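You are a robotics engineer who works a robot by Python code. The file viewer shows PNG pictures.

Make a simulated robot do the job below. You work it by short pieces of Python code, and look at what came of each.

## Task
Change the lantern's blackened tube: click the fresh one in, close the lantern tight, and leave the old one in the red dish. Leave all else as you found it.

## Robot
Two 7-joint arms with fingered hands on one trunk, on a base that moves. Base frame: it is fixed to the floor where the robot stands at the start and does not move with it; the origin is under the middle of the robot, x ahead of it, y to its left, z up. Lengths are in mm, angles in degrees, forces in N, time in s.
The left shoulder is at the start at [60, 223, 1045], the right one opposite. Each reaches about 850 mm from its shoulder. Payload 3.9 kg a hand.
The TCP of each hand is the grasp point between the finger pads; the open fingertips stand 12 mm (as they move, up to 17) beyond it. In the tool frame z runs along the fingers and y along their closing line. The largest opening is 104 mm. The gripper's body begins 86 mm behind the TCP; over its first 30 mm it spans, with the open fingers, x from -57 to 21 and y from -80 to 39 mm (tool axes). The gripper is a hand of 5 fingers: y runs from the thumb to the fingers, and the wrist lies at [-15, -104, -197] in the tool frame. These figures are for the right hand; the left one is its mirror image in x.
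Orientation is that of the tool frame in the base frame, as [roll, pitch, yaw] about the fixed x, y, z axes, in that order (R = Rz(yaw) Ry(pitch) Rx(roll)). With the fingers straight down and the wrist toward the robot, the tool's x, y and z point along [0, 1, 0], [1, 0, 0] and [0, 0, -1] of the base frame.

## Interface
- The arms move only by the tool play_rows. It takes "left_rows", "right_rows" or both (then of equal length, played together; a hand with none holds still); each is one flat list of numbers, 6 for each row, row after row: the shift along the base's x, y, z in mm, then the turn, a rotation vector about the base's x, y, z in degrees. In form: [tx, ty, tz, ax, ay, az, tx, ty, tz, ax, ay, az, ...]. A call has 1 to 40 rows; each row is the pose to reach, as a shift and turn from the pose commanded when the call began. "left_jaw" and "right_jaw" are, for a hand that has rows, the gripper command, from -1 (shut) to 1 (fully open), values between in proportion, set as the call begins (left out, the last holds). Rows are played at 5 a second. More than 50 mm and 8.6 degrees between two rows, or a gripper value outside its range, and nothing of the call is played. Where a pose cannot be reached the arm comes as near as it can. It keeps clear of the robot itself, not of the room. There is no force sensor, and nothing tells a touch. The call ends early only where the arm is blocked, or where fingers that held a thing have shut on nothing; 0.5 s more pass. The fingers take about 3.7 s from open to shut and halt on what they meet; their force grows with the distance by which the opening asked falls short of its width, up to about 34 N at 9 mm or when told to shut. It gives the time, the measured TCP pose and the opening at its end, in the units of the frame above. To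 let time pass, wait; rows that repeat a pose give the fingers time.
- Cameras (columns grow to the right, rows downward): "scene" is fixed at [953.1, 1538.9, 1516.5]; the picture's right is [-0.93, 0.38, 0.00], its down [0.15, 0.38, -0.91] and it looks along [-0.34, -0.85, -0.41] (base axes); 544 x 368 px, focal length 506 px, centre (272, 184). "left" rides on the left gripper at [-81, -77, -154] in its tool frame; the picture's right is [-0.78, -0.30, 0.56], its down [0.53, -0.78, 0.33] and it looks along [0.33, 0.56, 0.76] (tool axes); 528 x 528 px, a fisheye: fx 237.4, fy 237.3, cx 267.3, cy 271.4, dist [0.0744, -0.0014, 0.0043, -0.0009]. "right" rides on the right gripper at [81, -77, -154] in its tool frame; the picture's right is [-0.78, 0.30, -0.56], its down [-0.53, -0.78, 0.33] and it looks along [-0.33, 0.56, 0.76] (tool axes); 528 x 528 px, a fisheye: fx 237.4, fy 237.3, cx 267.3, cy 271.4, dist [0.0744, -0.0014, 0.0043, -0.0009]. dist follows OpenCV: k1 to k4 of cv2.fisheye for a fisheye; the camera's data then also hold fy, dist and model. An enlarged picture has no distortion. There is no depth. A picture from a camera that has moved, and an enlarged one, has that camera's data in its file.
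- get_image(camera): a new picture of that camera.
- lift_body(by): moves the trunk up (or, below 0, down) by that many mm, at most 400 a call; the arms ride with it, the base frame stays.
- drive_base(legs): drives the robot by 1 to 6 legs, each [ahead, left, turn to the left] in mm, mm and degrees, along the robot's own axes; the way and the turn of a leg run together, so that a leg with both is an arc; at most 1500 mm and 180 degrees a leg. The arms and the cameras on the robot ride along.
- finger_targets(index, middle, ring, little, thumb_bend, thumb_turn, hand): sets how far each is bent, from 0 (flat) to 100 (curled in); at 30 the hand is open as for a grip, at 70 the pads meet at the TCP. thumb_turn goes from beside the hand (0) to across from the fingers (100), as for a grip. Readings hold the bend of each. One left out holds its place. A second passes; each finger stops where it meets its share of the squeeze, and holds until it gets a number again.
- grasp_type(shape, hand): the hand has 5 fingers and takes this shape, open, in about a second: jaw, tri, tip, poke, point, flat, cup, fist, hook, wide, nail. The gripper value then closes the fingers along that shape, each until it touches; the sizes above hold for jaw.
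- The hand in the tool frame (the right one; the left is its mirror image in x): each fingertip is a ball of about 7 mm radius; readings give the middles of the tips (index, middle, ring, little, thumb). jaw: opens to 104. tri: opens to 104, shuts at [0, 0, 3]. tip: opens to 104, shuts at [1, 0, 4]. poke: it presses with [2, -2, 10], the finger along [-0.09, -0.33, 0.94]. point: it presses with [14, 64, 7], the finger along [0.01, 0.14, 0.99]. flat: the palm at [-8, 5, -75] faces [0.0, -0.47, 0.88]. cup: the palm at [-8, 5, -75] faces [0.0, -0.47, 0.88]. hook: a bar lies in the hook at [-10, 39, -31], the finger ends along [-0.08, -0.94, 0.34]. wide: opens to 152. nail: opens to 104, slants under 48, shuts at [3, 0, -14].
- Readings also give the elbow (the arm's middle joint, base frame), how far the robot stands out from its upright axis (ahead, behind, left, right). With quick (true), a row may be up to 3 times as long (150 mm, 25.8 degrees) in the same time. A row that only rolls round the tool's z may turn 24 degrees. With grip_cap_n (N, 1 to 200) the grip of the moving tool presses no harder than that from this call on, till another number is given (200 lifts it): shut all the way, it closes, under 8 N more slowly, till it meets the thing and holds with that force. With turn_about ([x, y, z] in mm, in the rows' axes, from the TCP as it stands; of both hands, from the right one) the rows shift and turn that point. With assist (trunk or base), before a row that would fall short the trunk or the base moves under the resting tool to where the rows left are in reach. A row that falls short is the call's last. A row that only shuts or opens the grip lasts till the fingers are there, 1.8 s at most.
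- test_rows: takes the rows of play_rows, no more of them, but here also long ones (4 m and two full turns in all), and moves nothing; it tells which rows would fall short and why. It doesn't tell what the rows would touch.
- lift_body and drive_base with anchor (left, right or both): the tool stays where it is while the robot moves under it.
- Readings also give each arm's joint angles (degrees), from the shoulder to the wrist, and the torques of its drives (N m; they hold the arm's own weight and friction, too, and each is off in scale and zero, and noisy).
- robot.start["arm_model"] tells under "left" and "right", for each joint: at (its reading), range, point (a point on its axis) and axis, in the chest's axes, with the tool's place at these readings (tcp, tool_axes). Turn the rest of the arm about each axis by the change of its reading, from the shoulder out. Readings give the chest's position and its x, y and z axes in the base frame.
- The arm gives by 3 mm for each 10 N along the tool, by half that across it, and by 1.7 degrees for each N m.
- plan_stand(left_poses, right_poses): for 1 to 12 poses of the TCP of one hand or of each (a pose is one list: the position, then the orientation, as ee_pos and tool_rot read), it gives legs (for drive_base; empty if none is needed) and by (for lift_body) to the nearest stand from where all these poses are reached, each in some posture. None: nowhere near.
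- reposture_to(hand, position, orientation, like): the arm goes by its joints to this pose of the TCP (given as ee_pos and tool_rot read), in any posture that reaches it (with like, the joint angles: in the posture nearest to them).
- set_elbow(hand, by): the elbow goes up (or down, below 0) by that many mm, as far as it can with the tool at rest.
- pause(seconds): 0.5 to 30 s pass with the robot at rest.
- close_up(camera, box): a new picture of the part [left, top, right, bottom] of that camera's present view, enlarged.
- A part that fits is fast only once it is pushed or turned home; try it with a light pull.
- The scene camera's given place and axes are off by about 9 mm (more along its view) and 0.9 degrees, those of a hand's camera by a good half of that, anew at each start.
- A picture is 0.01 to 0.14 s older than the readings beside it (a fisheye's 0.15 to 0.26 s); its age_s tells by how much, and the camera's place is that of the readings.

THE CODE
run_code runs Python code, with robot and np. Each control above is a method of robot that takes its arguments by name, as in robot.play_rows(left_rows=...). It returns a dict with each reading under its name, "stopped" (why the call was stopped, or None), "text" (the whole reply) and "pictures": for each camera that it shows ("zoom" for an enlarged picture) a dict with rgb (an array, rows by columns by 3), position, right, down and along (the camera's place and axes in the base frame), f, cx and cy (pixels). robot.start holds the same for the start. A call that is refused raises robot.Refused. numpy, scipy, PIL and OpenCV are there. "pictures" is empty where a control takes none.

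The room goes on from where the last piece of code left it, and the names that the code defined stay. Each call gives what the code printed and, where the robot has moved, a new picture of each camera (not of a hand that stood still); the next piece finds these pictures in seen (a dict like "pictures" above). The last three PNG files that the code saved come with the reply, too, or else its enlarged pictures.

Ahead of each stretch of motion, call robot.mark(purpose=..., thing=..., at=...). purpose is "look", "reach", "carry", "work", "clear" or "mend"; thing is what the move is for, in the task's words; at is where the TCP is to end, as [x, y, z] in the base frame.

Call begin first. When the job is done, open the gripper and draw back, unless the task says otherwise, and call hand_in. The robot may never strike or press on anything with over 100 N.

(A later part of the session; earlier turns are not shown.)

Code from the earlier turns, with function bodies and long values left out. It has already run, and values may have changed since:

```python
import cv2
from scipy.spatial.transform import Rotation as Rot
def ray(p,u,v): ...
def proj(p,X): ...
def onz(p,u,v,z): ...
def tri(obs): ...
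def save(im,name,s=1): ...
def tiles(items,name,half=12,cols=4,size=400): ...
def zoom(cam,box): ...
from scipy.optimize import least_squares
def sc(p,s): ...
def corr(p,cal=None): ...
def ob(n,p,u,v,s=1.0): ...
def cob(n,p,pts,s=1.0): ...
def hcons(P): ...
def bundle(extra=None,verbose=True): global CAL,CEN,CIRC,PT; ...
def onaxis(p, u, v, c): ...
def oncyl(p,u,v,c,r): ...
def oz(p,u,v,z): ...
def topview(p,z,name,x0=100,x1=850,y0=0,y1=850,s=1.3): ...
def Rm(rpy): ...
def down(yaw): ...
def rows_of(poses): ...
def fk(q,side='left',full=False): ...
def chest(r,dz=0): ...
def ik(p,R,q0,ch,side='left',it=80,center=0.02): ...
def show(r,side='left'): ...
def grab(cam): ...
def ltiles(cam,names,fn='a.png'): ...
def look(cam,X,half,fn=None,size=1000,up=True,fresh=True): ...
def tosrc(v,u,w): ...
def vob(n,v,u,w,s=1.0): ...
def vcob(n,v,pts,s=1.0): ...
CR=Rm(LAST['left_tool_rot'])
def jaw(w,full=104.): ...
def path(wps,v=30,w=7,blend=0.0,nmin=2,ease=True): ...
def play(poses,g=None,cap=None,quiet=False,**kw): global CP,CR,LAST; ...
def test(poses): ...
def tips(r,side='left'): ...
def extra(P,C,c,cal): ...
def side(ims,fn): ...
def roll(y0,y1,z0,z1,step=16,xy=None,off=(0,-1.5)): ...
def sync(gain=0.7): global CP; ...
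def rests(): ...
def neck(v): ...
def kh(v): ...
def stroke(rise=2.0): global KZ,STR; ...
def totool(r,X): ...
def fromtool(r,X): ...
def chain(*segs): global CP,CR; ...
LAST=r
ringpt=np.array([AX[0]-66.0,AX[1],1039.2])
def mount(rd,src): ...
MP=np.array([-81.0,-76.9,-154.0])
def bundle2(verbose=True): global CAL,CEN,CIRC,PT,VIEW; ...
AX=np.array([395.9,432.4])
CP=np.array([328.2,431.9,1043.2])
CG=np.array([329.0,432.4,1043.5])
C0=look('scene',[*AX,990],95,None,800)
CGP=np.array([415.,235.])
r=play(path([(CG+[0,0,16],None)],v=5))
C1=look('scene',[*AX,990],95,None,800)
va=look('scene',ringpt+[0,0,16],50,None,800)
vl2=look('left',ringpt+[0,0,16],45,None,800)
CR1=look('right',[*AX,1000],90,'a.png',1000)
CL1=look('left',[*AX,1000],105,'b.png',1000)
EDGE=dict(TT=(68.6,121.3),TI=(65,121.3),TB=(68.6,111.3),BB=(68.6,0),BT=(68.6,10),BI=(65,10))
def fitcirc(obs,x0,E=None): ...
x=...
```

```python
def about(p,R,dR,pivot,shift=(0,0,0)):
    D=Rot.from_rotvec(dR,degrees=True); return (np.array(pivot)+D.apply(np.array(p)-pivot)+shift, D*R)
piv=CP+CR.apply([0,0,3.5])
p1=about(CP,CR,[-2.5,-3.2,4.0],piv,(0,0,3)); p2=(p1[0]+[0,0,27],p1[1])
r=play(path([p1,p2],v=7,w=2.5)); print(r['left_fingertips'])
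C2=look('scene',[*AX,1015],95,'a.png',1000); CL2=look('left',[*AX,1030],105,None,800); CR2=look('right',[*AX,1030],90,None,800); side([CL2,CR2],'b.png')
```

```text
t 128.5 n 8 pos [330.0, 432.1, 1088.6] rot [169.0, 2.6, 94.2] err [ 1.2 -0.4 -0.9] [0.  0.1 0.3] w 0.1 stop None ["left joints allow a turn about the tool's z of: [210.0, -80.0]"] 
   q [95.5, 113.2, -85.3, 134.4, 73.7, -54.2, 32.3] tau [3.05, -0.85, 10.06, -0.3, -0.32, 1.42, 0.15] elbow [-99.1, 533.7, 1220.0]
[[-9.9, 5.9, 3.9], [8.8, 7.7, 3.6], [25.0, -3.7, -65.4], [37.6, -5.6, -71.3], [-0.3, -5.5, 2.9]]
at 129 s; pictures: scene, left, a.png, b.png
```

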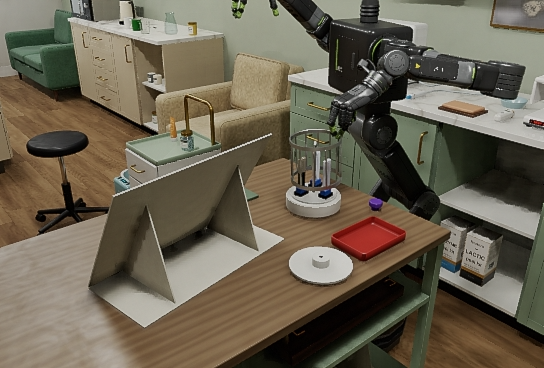

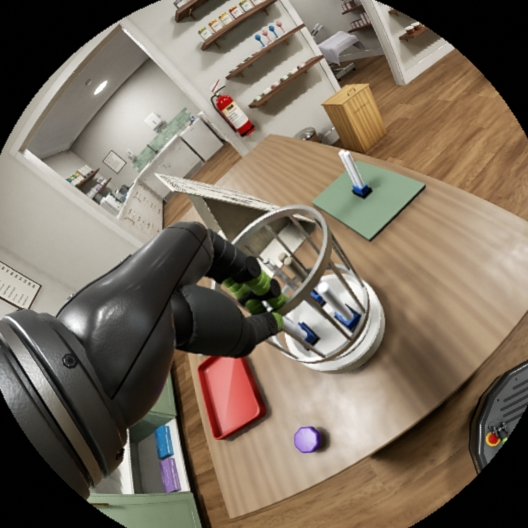

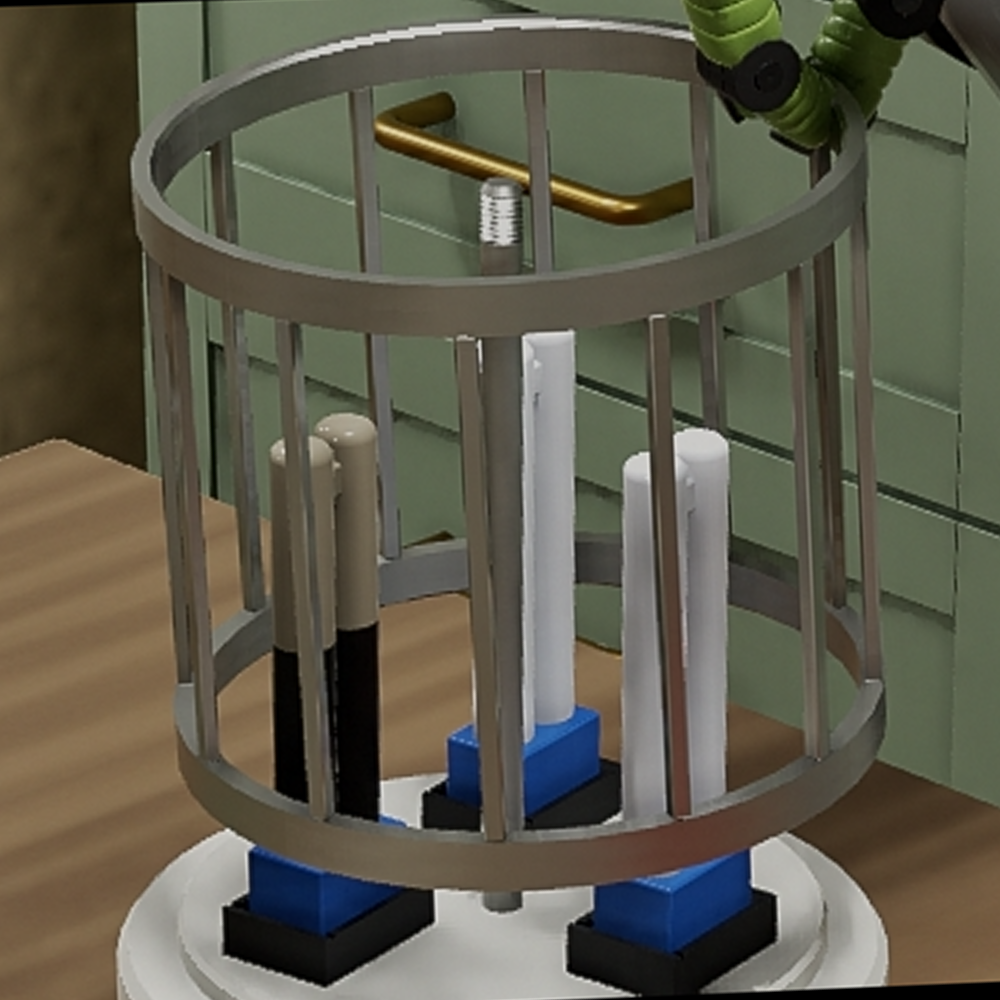

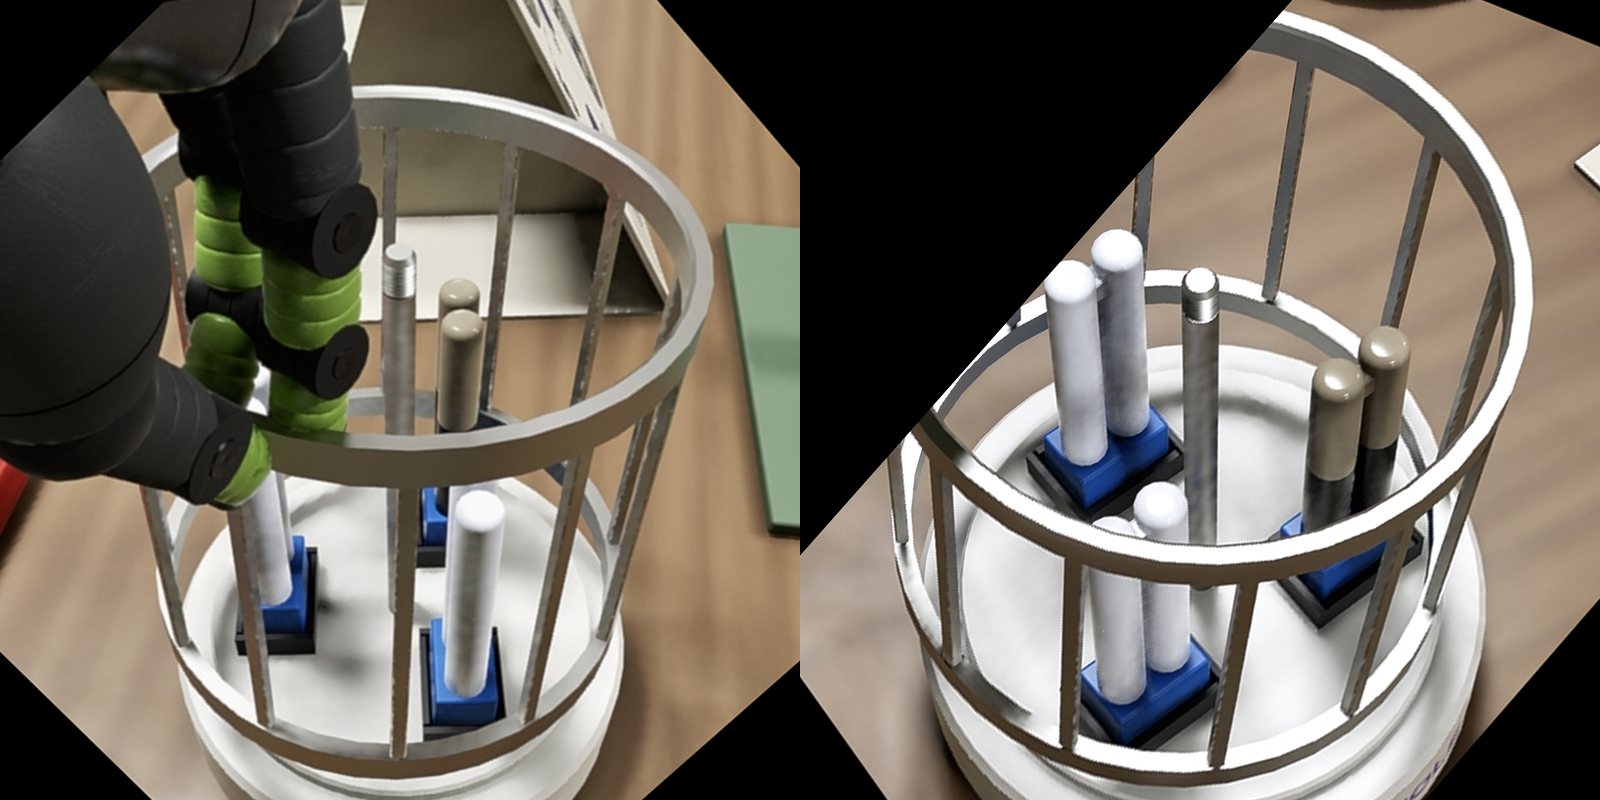

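```python
from scipy.ndimage import map_coordinates
from scipy.optimize import minimize
def circle(r,h,n=90,side_=0):
    a=np.linspace(0,2*np.pi,n,endpoint=False); c,s=np.cos(a),np.sin(a)
    return np.stack([r*c,r*s,h+0*a],1),np.stack([-s,c,0*a],1),np.stack([c,s,0*a],1)*side_
def model(parts): return tuple(np.vstack([p[i] for p in parts]) for i in range(3))
CAGE=model([circle(68.5,121.3),circle(65,121.3),circle(68.5,111.3,side_=1),circle(65,111.3,side_=-1),circle(68.5,0,side_=1),circle(65,0,side_=-1),circle(68.5,10),circle(65,10)])
def grads(v,X,mm):
    s=mm*v['f']/np.linalg.norm(np.array(X)-v['position']); I=np.sqrt(v['rgb'].astype(np.float32)+4)
    ok=cv2.erode((v['rgb'].sum(2)>0).astype(np.uint8),np.ones((int(6*s)|1,)*2,np.uint8))
    I=cv2.GaussianBlur(I,(0,0),s); gx=cv2.Sobel(I,cv2.CV_32F,1,0)/8*s; gy=cv2.Sobel(I,cv2.CV_32F,0,1)/8*s
    return [(a*b).sum(2)*ok for a,b in ((gx,gx),(gx,gy),(gy,gy))]
def place(M,x):
    R=Rot.from_rotvec([x[3],x[4],0],degrees=True)*Rot.from_euler('z',x[5] if len(x)>5 else 0,degrees=True); Rm_=R.as_matrix().T
    return M[0]@Rm_+x[:3],M[1]@Rm_,M[2]@Rm_
def edgefit(M,views,x0,scales=(1.2,.6,.3),starts=8,sig=(2,2,1.5,1.2,1.2,2),quiet=False):
    x0=np.array(x0,float); rng=np.random.default_rng(0); sig=np.array(sig[:len(x0)])
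    cands=[x0]+[x0+rng.normal(size=len(x0))*sig for i in range(starts-1)]
    for mm in scales:
        G=[grads(v,x0[:3],mm) for v in views]
        def cost(x):
            P,T,N=place(M,x); tot=0
            for v,g in zip(views,G):
                d=v['position']-P; d/=np.linalg.norm(d,axis=1)[:,None]
                w=np.where(np.abs(N).sum(1)>0,np.clip((N*d).sum(1)*8,0,1),1)
                q=proj(v,P); t=proj(v,P+T)-q; t/=np.linalg.norm(t,axis=1)[:,None]; c=[q[:,1]-.5,q[:,0]-.5]
                a,b,e=[map_coordinates(k,c,order=1) for k in g]
                m=np.sqrt(np.maximum(a*t[:,1]**2-2*b*t[:,0]*t[:,1]+e*t[:,0]**2,0)); tot+=(w*np.sqrt(m+.02)).sum()
            return -tot
        res=[minimize(cost,c,method='Nelder-Mead',options=dict(initial_simplex=np.vstack([c,c+np.diag(sig)*mm*.7]),xatol=.02,fatol=.02,maxfev=400)) for c in cands]
        res.sort(key=lambda s:s.fun); cands=[s.x for s in res[:max(2,len(res)//2)]]
    x=cands[0]
    if not quiet: print('fit',np.round(x,2).tolist(),'score',[round(-s.fun,1) for s in res])
    return x
def overlay(v,M,x,size=None):
    im=v['rgb'].copy(); P,T,N=place(M,np.array(x,float)); vis=((v['position']-P)*N).sum(1)>=0
    for u,w in proj(v,P[vis]): cv2.circle(im,(int(u*4-2),int(w*4-2)),7,(255,0,0),-1,cv2.LINE_AA,2)
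    return im if size is None else cv2.resize(im,(size,size),interpolation=cv2.INTER_AREA)
import time; t0=time.time()
xa=edgefit(CAGE,[C1,CR1,CL1],[389,432.4,936.5,2.4,3.2],starts=4)
xb=edgefit(CAGE,[C2,CR2,CL2],[389,432.4,966,0,3.2],starts=4); print(time.time()-t0)
side([overlay(v,CAGE,xb,660) for v in (C2,CR2,CL2)],'a.png')
```

```text
fit [390.09, 432.23, 936.69, 1.97, 3.18] score [np.float64(1179.1), np.float64(1179.1)]
fit [388.49, 432.87, 966.26, -0.26, 3.73] score [np.float64(1136.1), np.float64(1136.1)]
7.7380194664001465
at 129 s; pictures: a.png
```

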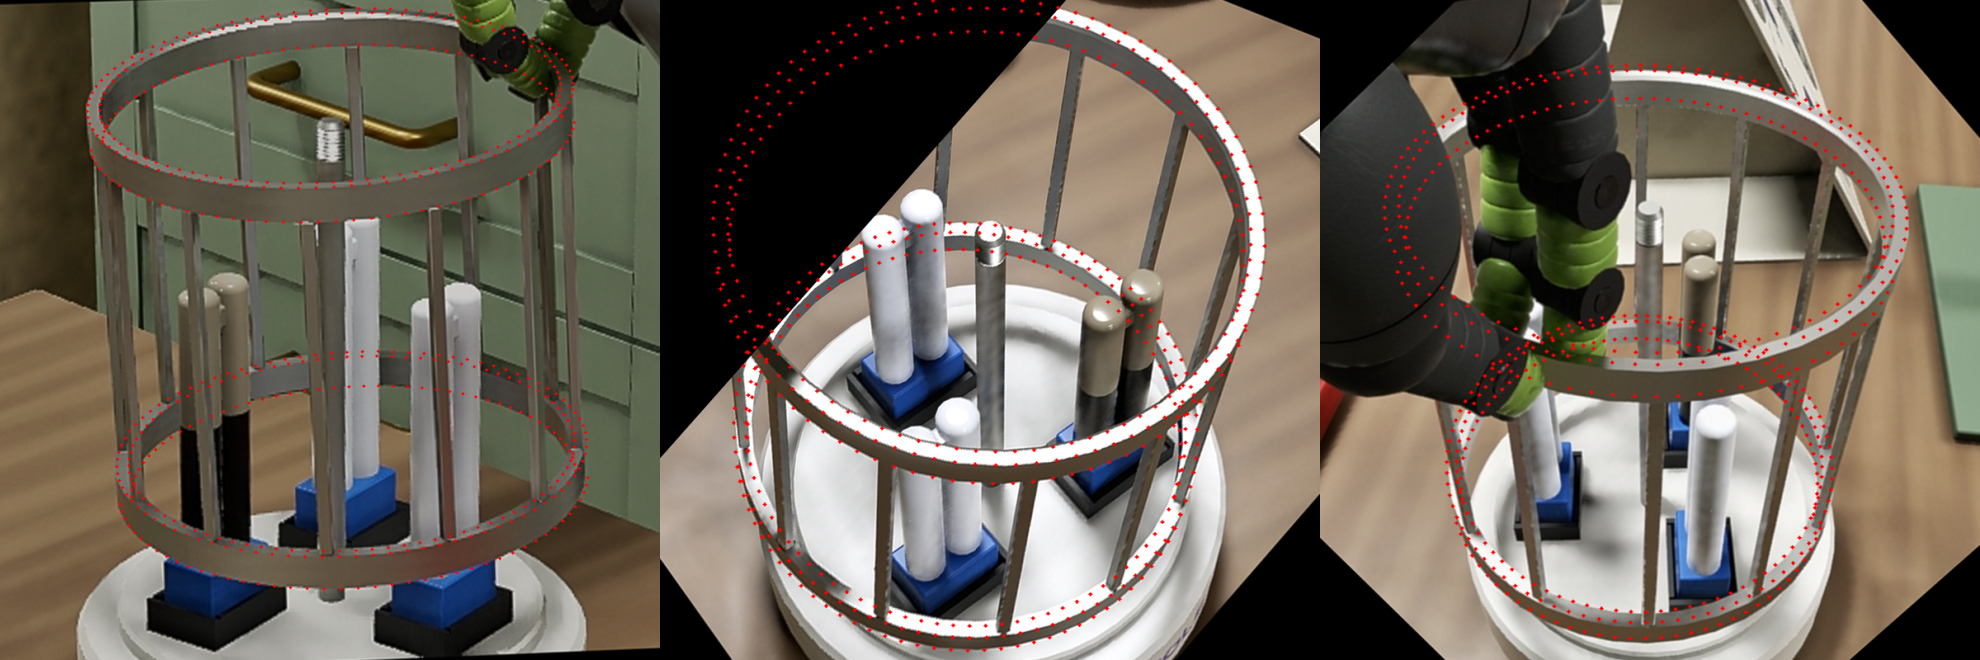

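```python
def cagelook(x0,starts=4,cams=('scene','right','left'),fn='a.png'):
    c=np.array(x0[:3])+[0,0,60]
    vs=[look(cm,c,105 if cm=='left' else 95,None,800) for cm in cams]
    x=edgefit(CAGE,vs,x0,starts=starts); side([overlay(v,CAGE,x,660) for v in vs],fn); return x
piv=CP+CR.apply([0,0,3.5])
p1=about(CP,CR,[0.2,-3.9,0],piv,(0,0,20)); p2=(p1[0]+[0,0,55],p1[1])
r=play(path([p1,p2],v=12,w=2.5)); print(r['left_fingertips'])
xc=cagelook([395,432.4,1042,0,0.5])
```

```text
t 130.5 n 8 pos [329.0, 432.3, 1164.5] rot [165.1, 2.5, 94.1] err [ 0.4 -0.2  0.1] [0.2 0.1 0.3] w 0.1 stop None ["left joints allow a turn about the tool's z of: [140.0, -60.0]"] 
   q [99.5, 111.5, -72.9, 132.6, 83.1, -63.5, 29.9] tau [2.79, -3.18, 9.71, -1.88, -0.33, 1.47, 0.16] elbow [-88.0, 537.5, 1214.9]
[[-9.9, 5.9, 3.9], [8.8, 7.7, 3.6], [25.0, -3.7, -65.4], [37.6, -5.6, -71.3], [-0.3, -5.5, 2.9]]
fit [392.71, 433.53, 1044.65, 0.03, 1.12] score [np.float64(1070.3), np.float64(1069.7)]
at 131 s; pictures: scene, left, a.png
```

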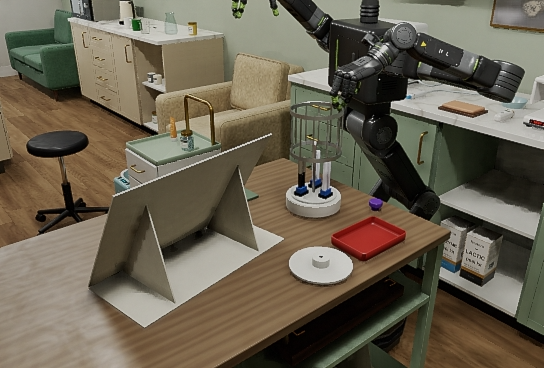

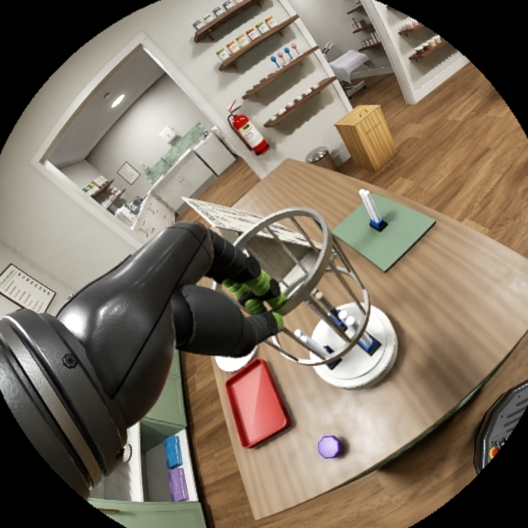

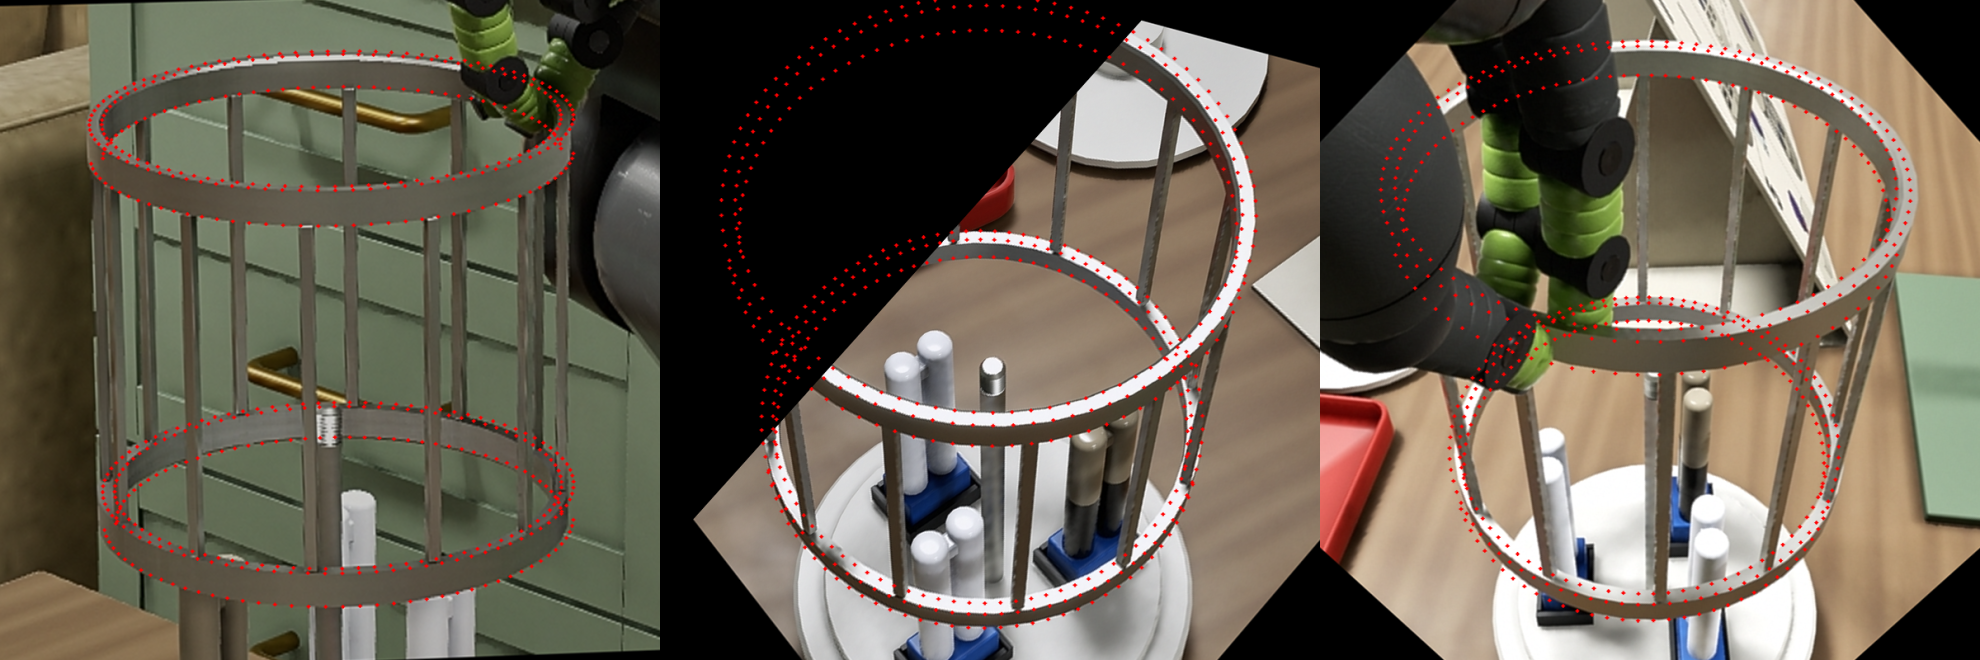

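```python
piv=CP+CR.apply([0,0,3.5])
pa=about(CP,CR,[0,-1.8,0],piv,(0,0,0)); OFFC=pa[0]-np.array([396.4,433.5,1046.7])   # TCP relative to the cage's bottom centre
RCL=pa[1]
def cagepose(c,dyaw):
    D=Rot.from_euler('z',dyaw,degrees=True); return (np.array(c,float)+D.apply(OFFC),D*RCL)
ps=path([cagepose([*AX,1104],0),cagepose([410,290,1100],-28),cagepose([*CGP,1010],-40),cagepose([*CGP,896],-40)],v=24,w=5,blend=.8)
test(ps)
r=play(ps); print(r['left_fingertips'])
xd=cagelook([*CGP,896,0,0.5])
```

```text
every row is in reach
t 134.7 n 19 pos [363.3, 277.0, 1012.4] rot [163.1, 2.6, 53.9] err [ 1.  -0.9 -1.3] [ 0.1 -0.2  0.2] w 0.1 stop None ["left joints allow a turn about the tool's z of: [0.0, 0.0]"] 
   q [75.8, 95.5, -88.3, 132.4, 82.8, -25.6, 2.2] tau [6.25, 4.25, 9.64, 1.48, -0.01, 1.77, 0.14] elbow [4.4, 547.2, 1232.5]
[[-10.0, 6.5, 5.1], [7.8, 8.5, 3.9], [25.0, -3.7, -65.4], [37.6, -5.6, -71.3], [-1.2, -4.9, 2.5]]
fit [414.16, 236.03, 892.4, 0.62, 1.24] score [np.float64(1212.9), np.float64(1212.8)]
at 135 s; pictures: scene, left, a.png
```

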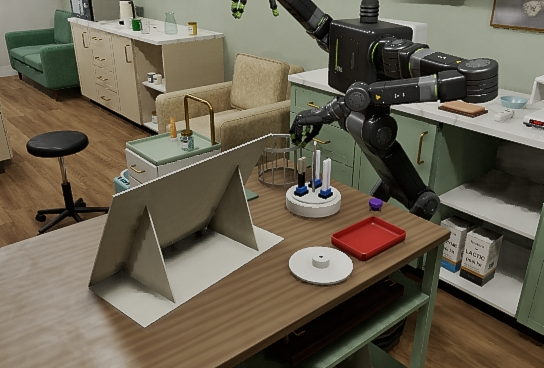

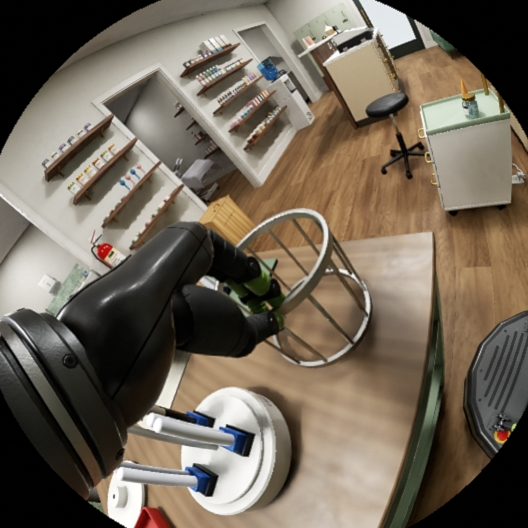

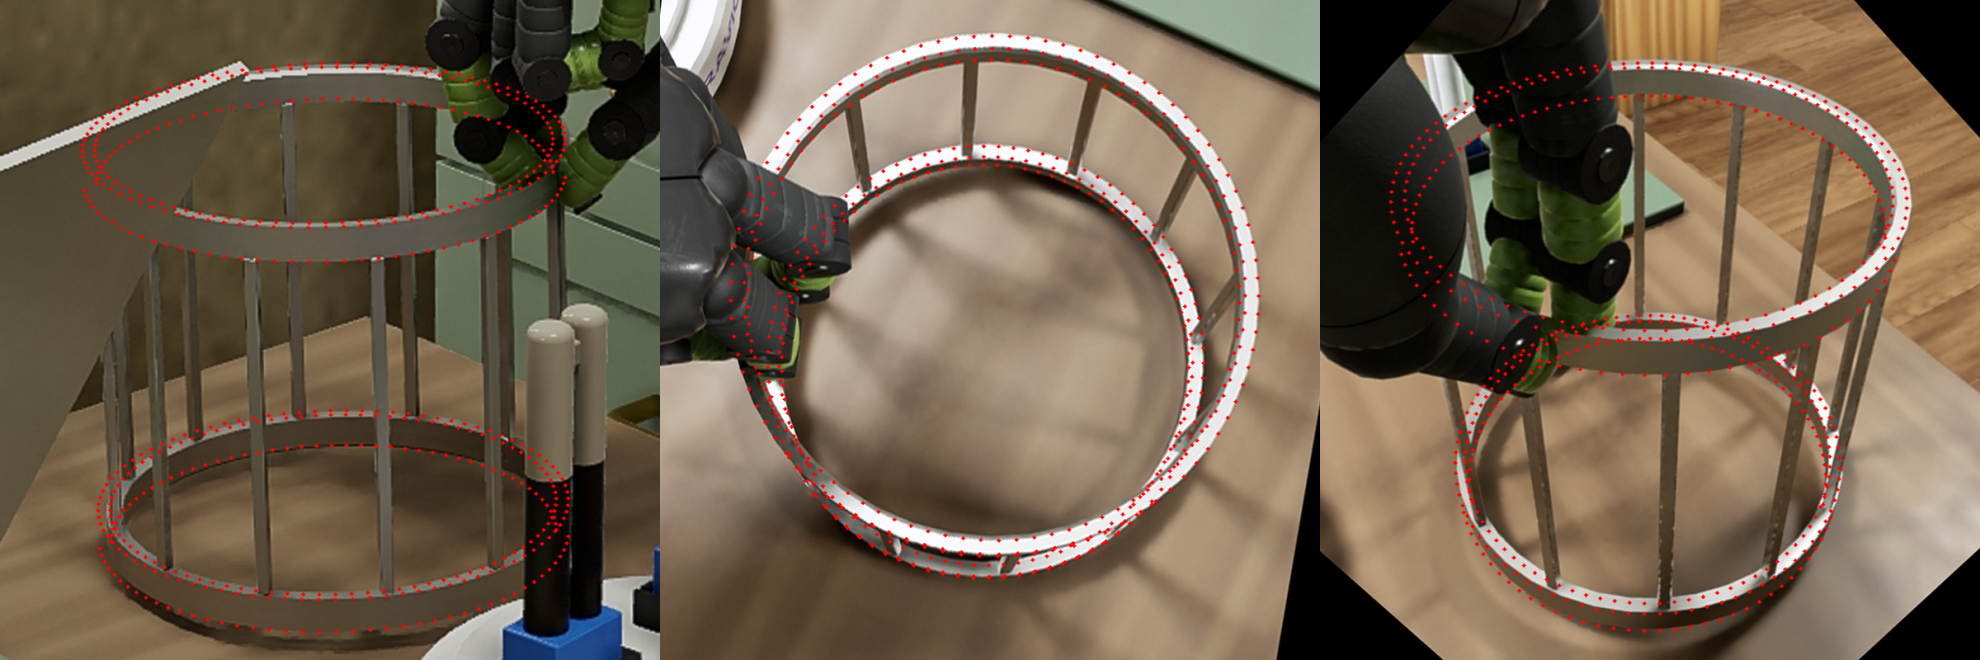

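```python
piv=CP+CR.apply([0,0,3.5])
r=play(path([about(CP,CR,[-0.6,-1.1,0],piv,(0,0,-7.8))],v=3.5))
robot.mark(purpose='clear',thing="the lantern's cage",at=list(CP+[0,0,60]))
r=play([(CP,CR)],g=jaw(26)); RCP=r; CAGEDOWN=(CP.copy(),CR)
xe=cagelook([416,235,886.3,0,0])
OT=(PT['o1']+PT['o2'])/2
VO1=look('left',[*OT[:2],980],75,None,900); VO2=look('scene',[*OT[:2],980],65,None,900); side([VO1,VO2],'b.png')
VO3=look('right',[*OT[:2],980],55,'c.png',900)
```

```text
t 135.8 n 4 pos [363.2, 278.8, 1006.2] rot [161.8, 2.3, 53.7] err [0.9 0.9 0.3] [ 0.2 -0.3  0.1] w 0.1 stop None ["left joints allow a turn about the tool's z of: [0.0, 0.0]"] 
   q [74.5, 95.8, -89.7, 132.2, 81.2, -22.2, 1.8] tau [5.75, 4.47, 9.46, 1.75, -0.04, 1.89, 0.17] elbow [3.6, 553.9, 1231.7]
t 137.6 n 1 pos [363.0, 278.6, 1006.6] rot [161.8, 2.3, 53.8] err [0.7 0.7 0.7] [ 0.2 -0.3  0.2] w 28.4 stop None ["left joints allow a turn about the tool's z of: [0.0, 0.0]"] 
   q [74.5, 95.9, -89.7, 132.2, 81.4, -22.0, 1.6] tau [5.49, 3.99, 8.82, 1.56, -0.05, 1.37, 0.17] elbow [3.6, 553.9, 1231.7]
fit [417.08, 236.97, 884.55, 0.25, -0.53] score [np.float64(1143.2), np.float64(1140.7)]
at 138 s; pictures: scene, left, a.png, b.png, c.png
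```

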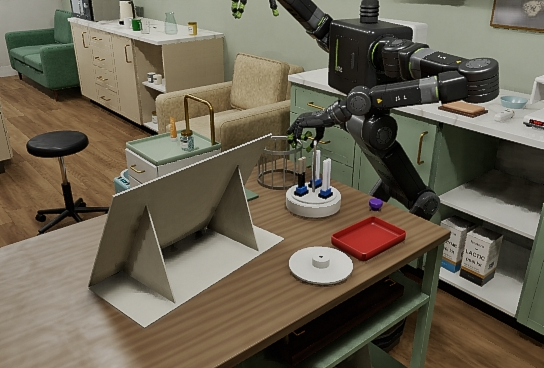

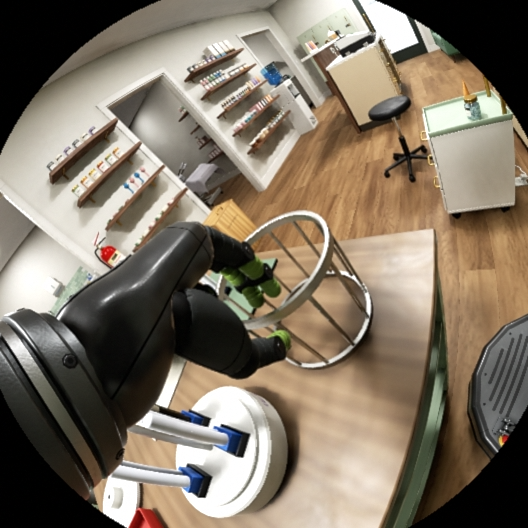

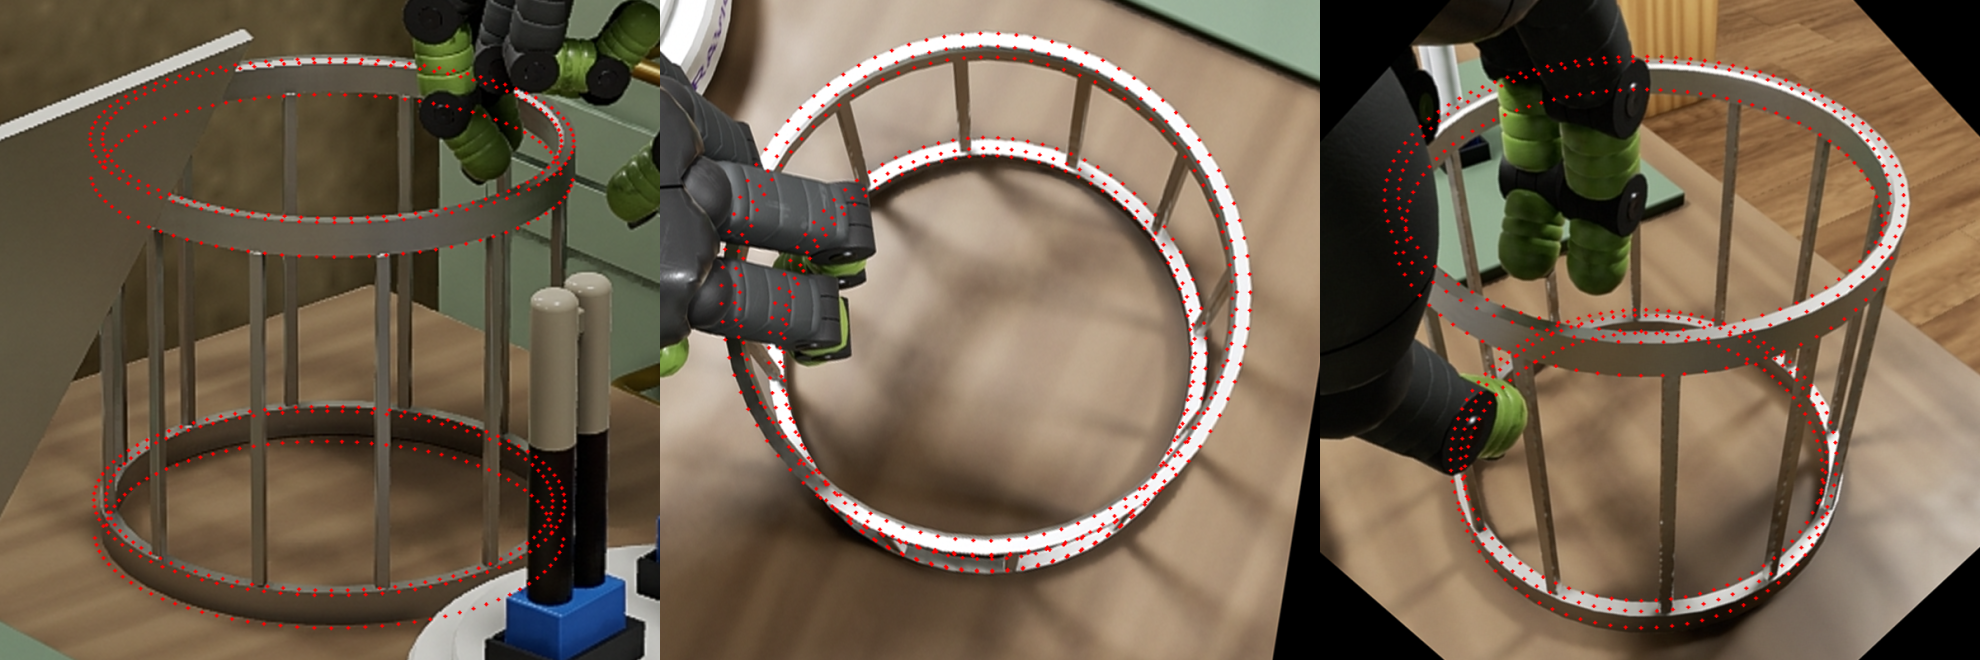

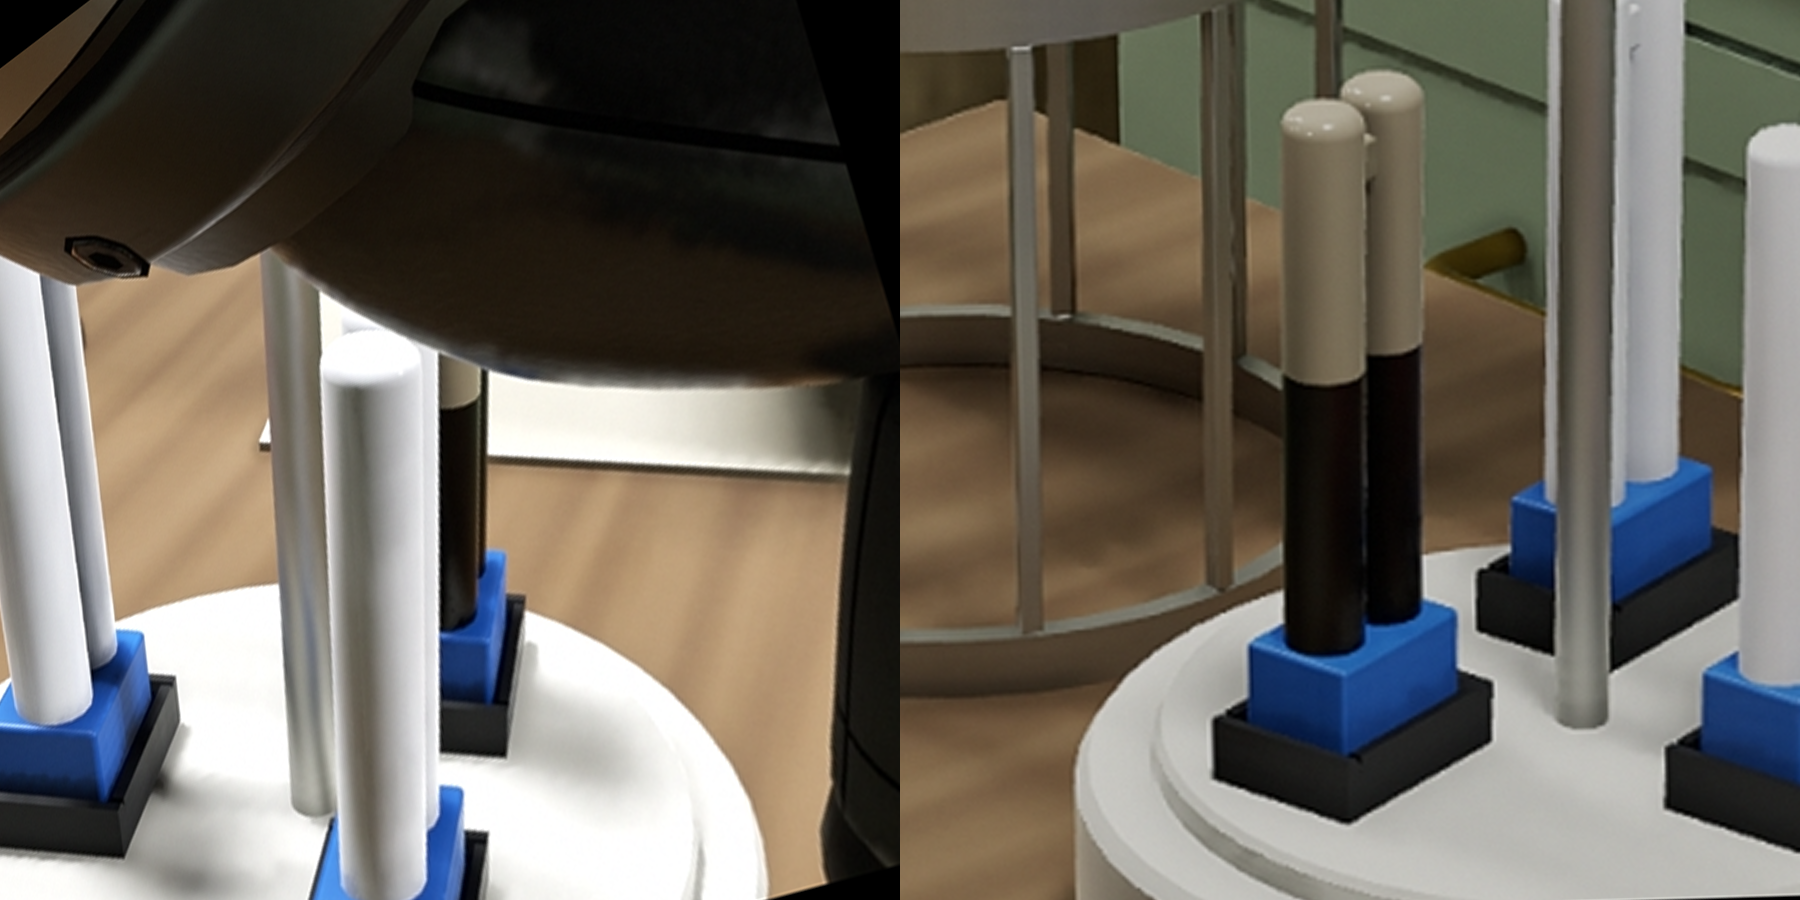

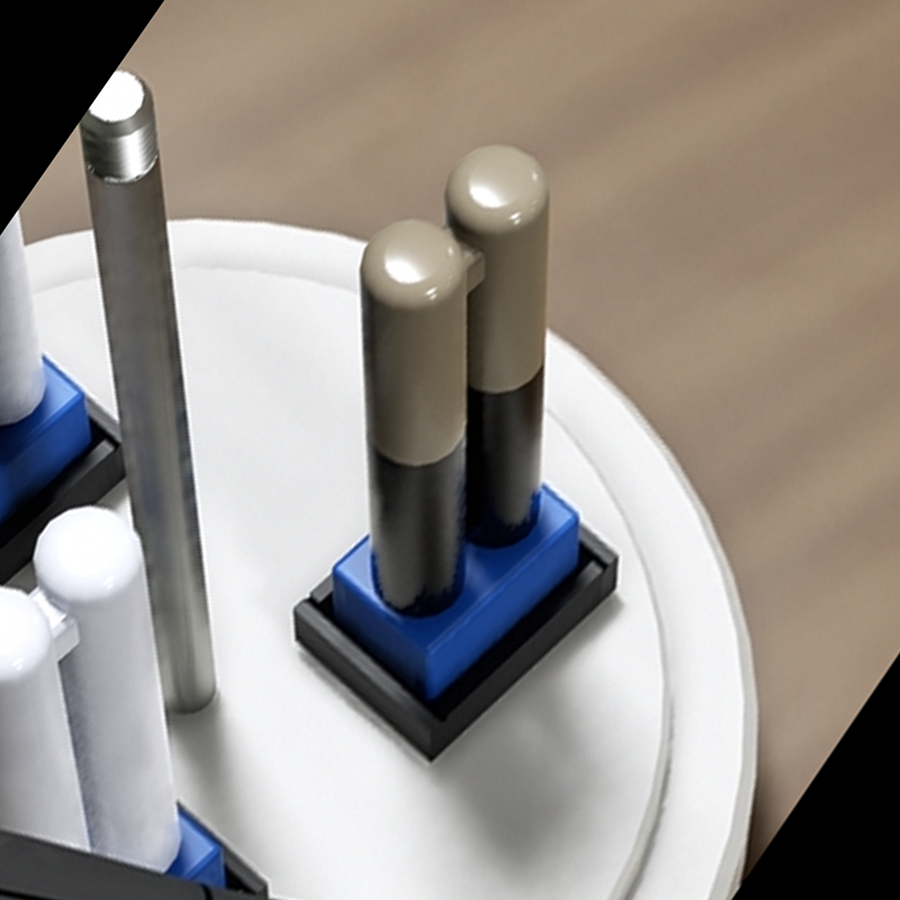

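```python
print(tri([(VO2,423,112),(VO3,498,178)]),tri([(VO2,482,84),(VO3,414,255)]))
for nm,pts in dict(scene=[(VO2,313,776),(VO2,448,824),(VO2,593,740)],right=[(VO3,295,641),(VO3,431,764),(VO3,617,591)]).items():
    Q=np.array([onz(v,u,w,930.3) for v,u,w in pts]); print(nm,Q,(Q[0]+Q[2])/2,np.degrees(np.arctan2(*(Q[2]-Q[1])[1::-1]))%180,np.linalg.norm(Q[1]-Q[0]),np.linalg.norm(Q[2]-Q[1]))
def lean(yaw,a,roll_=0):
    # body leans toward +x_tool by a degrees
    ax=down(yaw).apply([0,1,0]); lx=down(yaw).apply([1,0,0])
    return Rot.from_rotvec(lx*roll_,degrees=True)*Rot.from_rotvec(-ax*a,degrees=True)*down(yaw)
OG=np.array([432.6,431.4,1020])
for a in (25,32,40):
    R=lean(28,a); q=LAST['left_joint angles']
    for p_,R_ in path([([430,330,1100],lean(40,15)),([*OG[:2],1090],R),(OG,R)]): q,ep,er,el=ik(p_,R_,q,chest(LAST),it=12,center=0.005)
    print(a,'wrist',OG+R.apply([15,-104,-197]),'flange',OG+R.apply([15,-71,-153]),'cam',OG+R.apply(MP),q,round(ep,1),el)
    test(path([(CP+[0,0,50],None),([430,330,1100],lean(40,15)),([*OG[:2],1090],R),(OG,R)]))
VD=look('scene',[355,648,900],105,'a.png',1100)
a=look('scene',fromtool(LAST,MP),120,'b.png',700)
```

```text
(array([ 439.5,  435.9, 1035.3]), [np.float64(0.39683818233558266), np.float64(0.3968381823357113)]) (array([ 427.3,  429.6, 1035.2]), [np.float64(0.4922910626106879), np.float64(0.49229106261060435)])
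scene [[453.1 427.8 930.3]
 [442.  450.5 930.3]
 [410.8 434.4 930.3]] [431.9 431.1 930.3] 27.3326922910326 25.30268383264435 35.17949307207128
right [[412.5 435.2 930.3]
 [423.9 413.  930.3]
 [454.9 428.7 930.3]] [433.7 432.  930.3] 26.998537594130855 24.977031437216816 34.754063518960514
25 wrist [ 469.3  568.7 1192.2] flange [ 468.4  530.8 1152.3] cam [ 389.1  495.4 1193.8] [ 76.6  63.8 -72.8  57.1 125.7 -96.5 -58.4] 0.0 [ 172.   509.2 1192.8]
every row is in reach
32 wrist [ 487.2  578.2 1179.1] flange [ 482.1  538.1 1141.8] cam [ 407.9  505.4 1193.5] [  77.1   58.7  -73.5   47.1  127.  -103.5  -58.4] 0.0 [ 196.2  493.8 1188.3]
every row is in reach
40 wrist [ 505.7  588.1 1161.3] flange [ 496.2  545.7 1127.6] cam [ 429.1  516.6 1190. ] [  78.    51.5  -74.6   32.6  127.6 -112.4  -59.6] 0.0 [ 228.3  468.3 1183.8]
every row is in reach
at 138 s; pictures: scene, a.png, b.png
```

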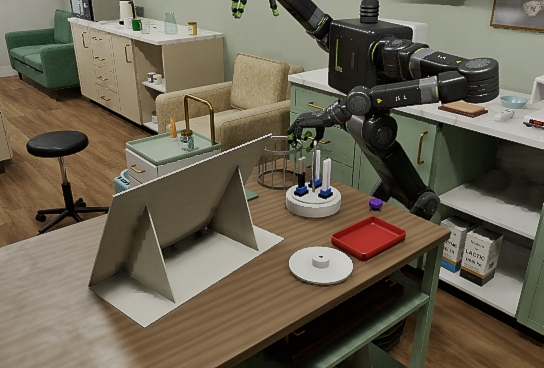

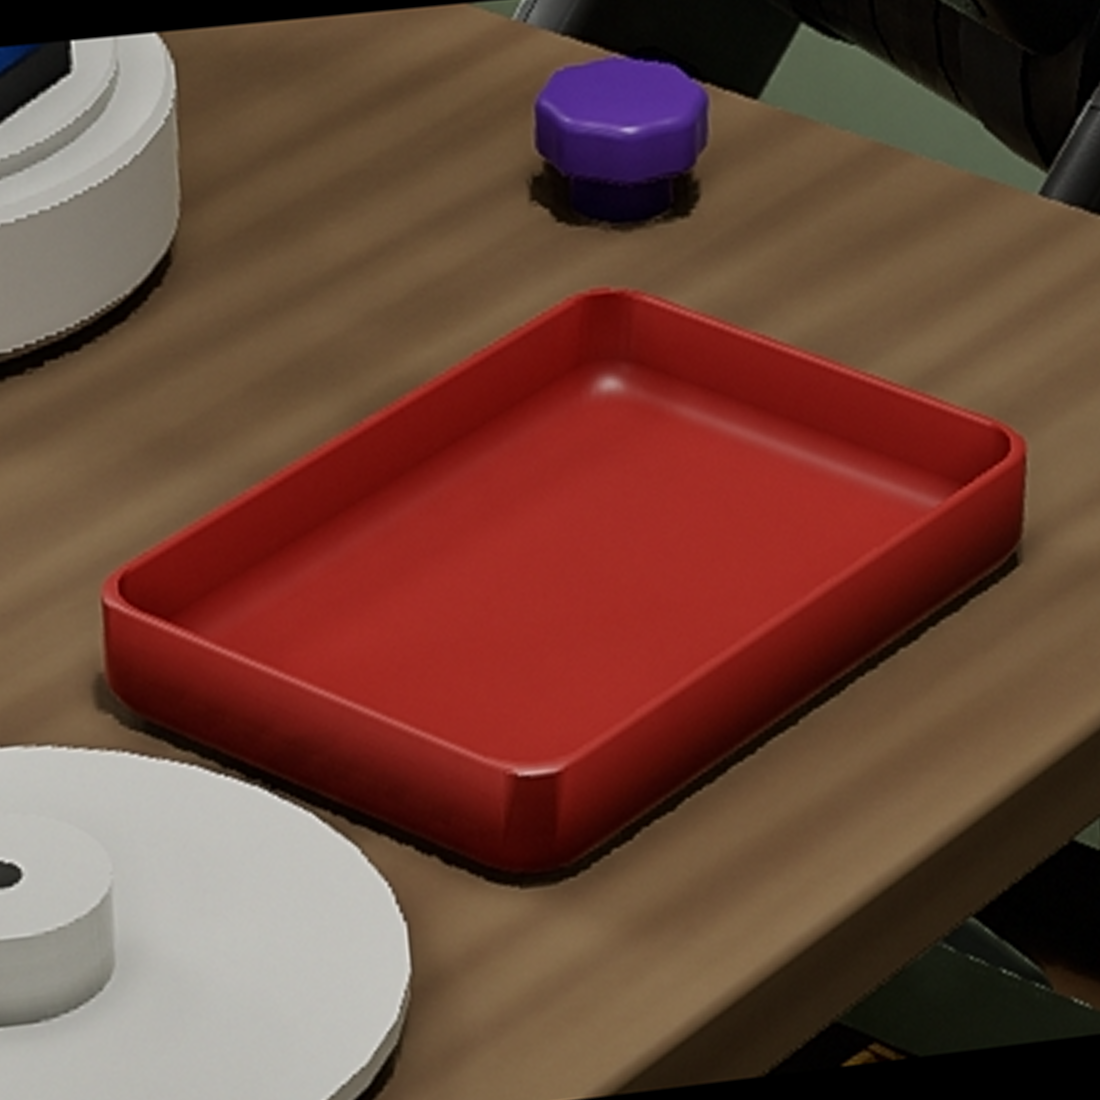

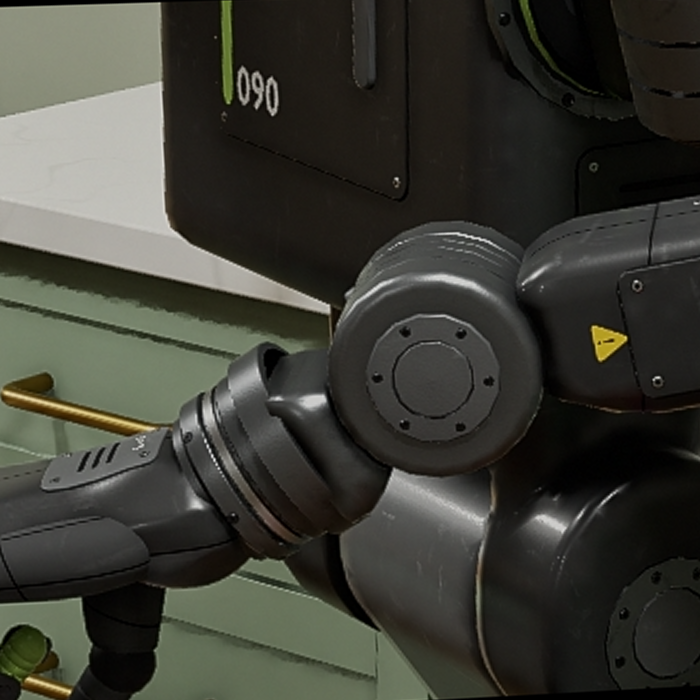

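```python
DC=np.array([onz(VD,u,v,909) for u,v in [(85,600),(602,278),(1045,436),(533,790)]]); print(DC,DC.mean(0),np.linalg.norm(np.roll(DC,-1,0)-DC,axis=1),np.degrees(np.arctan2(*(DC[0]-DC[1]+DC[3]-DC[2])[1::-1])))
sync(0.4)
SY=27.5; RO=lean(SY,32); OPT=np.array([432.6,431.4,1018]); OG=OPT-RO.apply([0,-0.5,3.5])
ps=path([(CP+[0,0,50],None),([425,335,1100],lean(40,15)),([OG[0]+6,OG[1]-4,1092],RO),(OG+[0,0,38],RO)],v=28,blend=.6)
test(ps)
robot.mark(purpose='reach',thing="the blackened tube",at=list(OG))
r=play(ps,g=jaw(28)); print(r['left_fingertips'])
va=look('scene',OPT+[0,0,30],65,None,800); vb=look('left',OPT+[0,0,25],50,None,800); side([va,vb],'a.png')
print(proj(va,CP+CR.apply(np.array(r['left_fingertips'])[[0,1,4]])))
```

```text
[[445.7 628.1 909. ]
 [293.5 575.5 909. ]
 [259.4 677.9 909. ]
 [413.5 729.6 909. ]] [353.  652.8 909. ] [161.  107.9 162.6 106.5] 18.805359425404458
every row is in reach
t 141.1 n 12 pos [435.2, 431.2, 1058.9] rot [-179.9, 31.8, 27.8] err [ 0.7 -0.6 -0.1] [ 0.2 -0.1  0.2] w 28.9 stop None ["left joints allow a turn about the tool's z of: [10.0, -180.0]"] 
   q [83.7, 59.1, -77.2, 48.1, 128.7, -105.7, -55.3] tau [14.22, 2.31, 8.07, 1.44, 0.61, -0.02, 0.16] elbow [195.1, 495.6, 1209.9]
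[[-9.3, 21.3, 3.6], [8.5, 21.2, 3.9], [24.6, -7.1, -55.5], [36.4, -8.8, -62.0], [-1.0, -21.7, 3.1]]
[[323.4 284. ]
 [268.2 365.2]
 [507.5 376.3]]
at 141 s; pictures: scene, left, a.png
```

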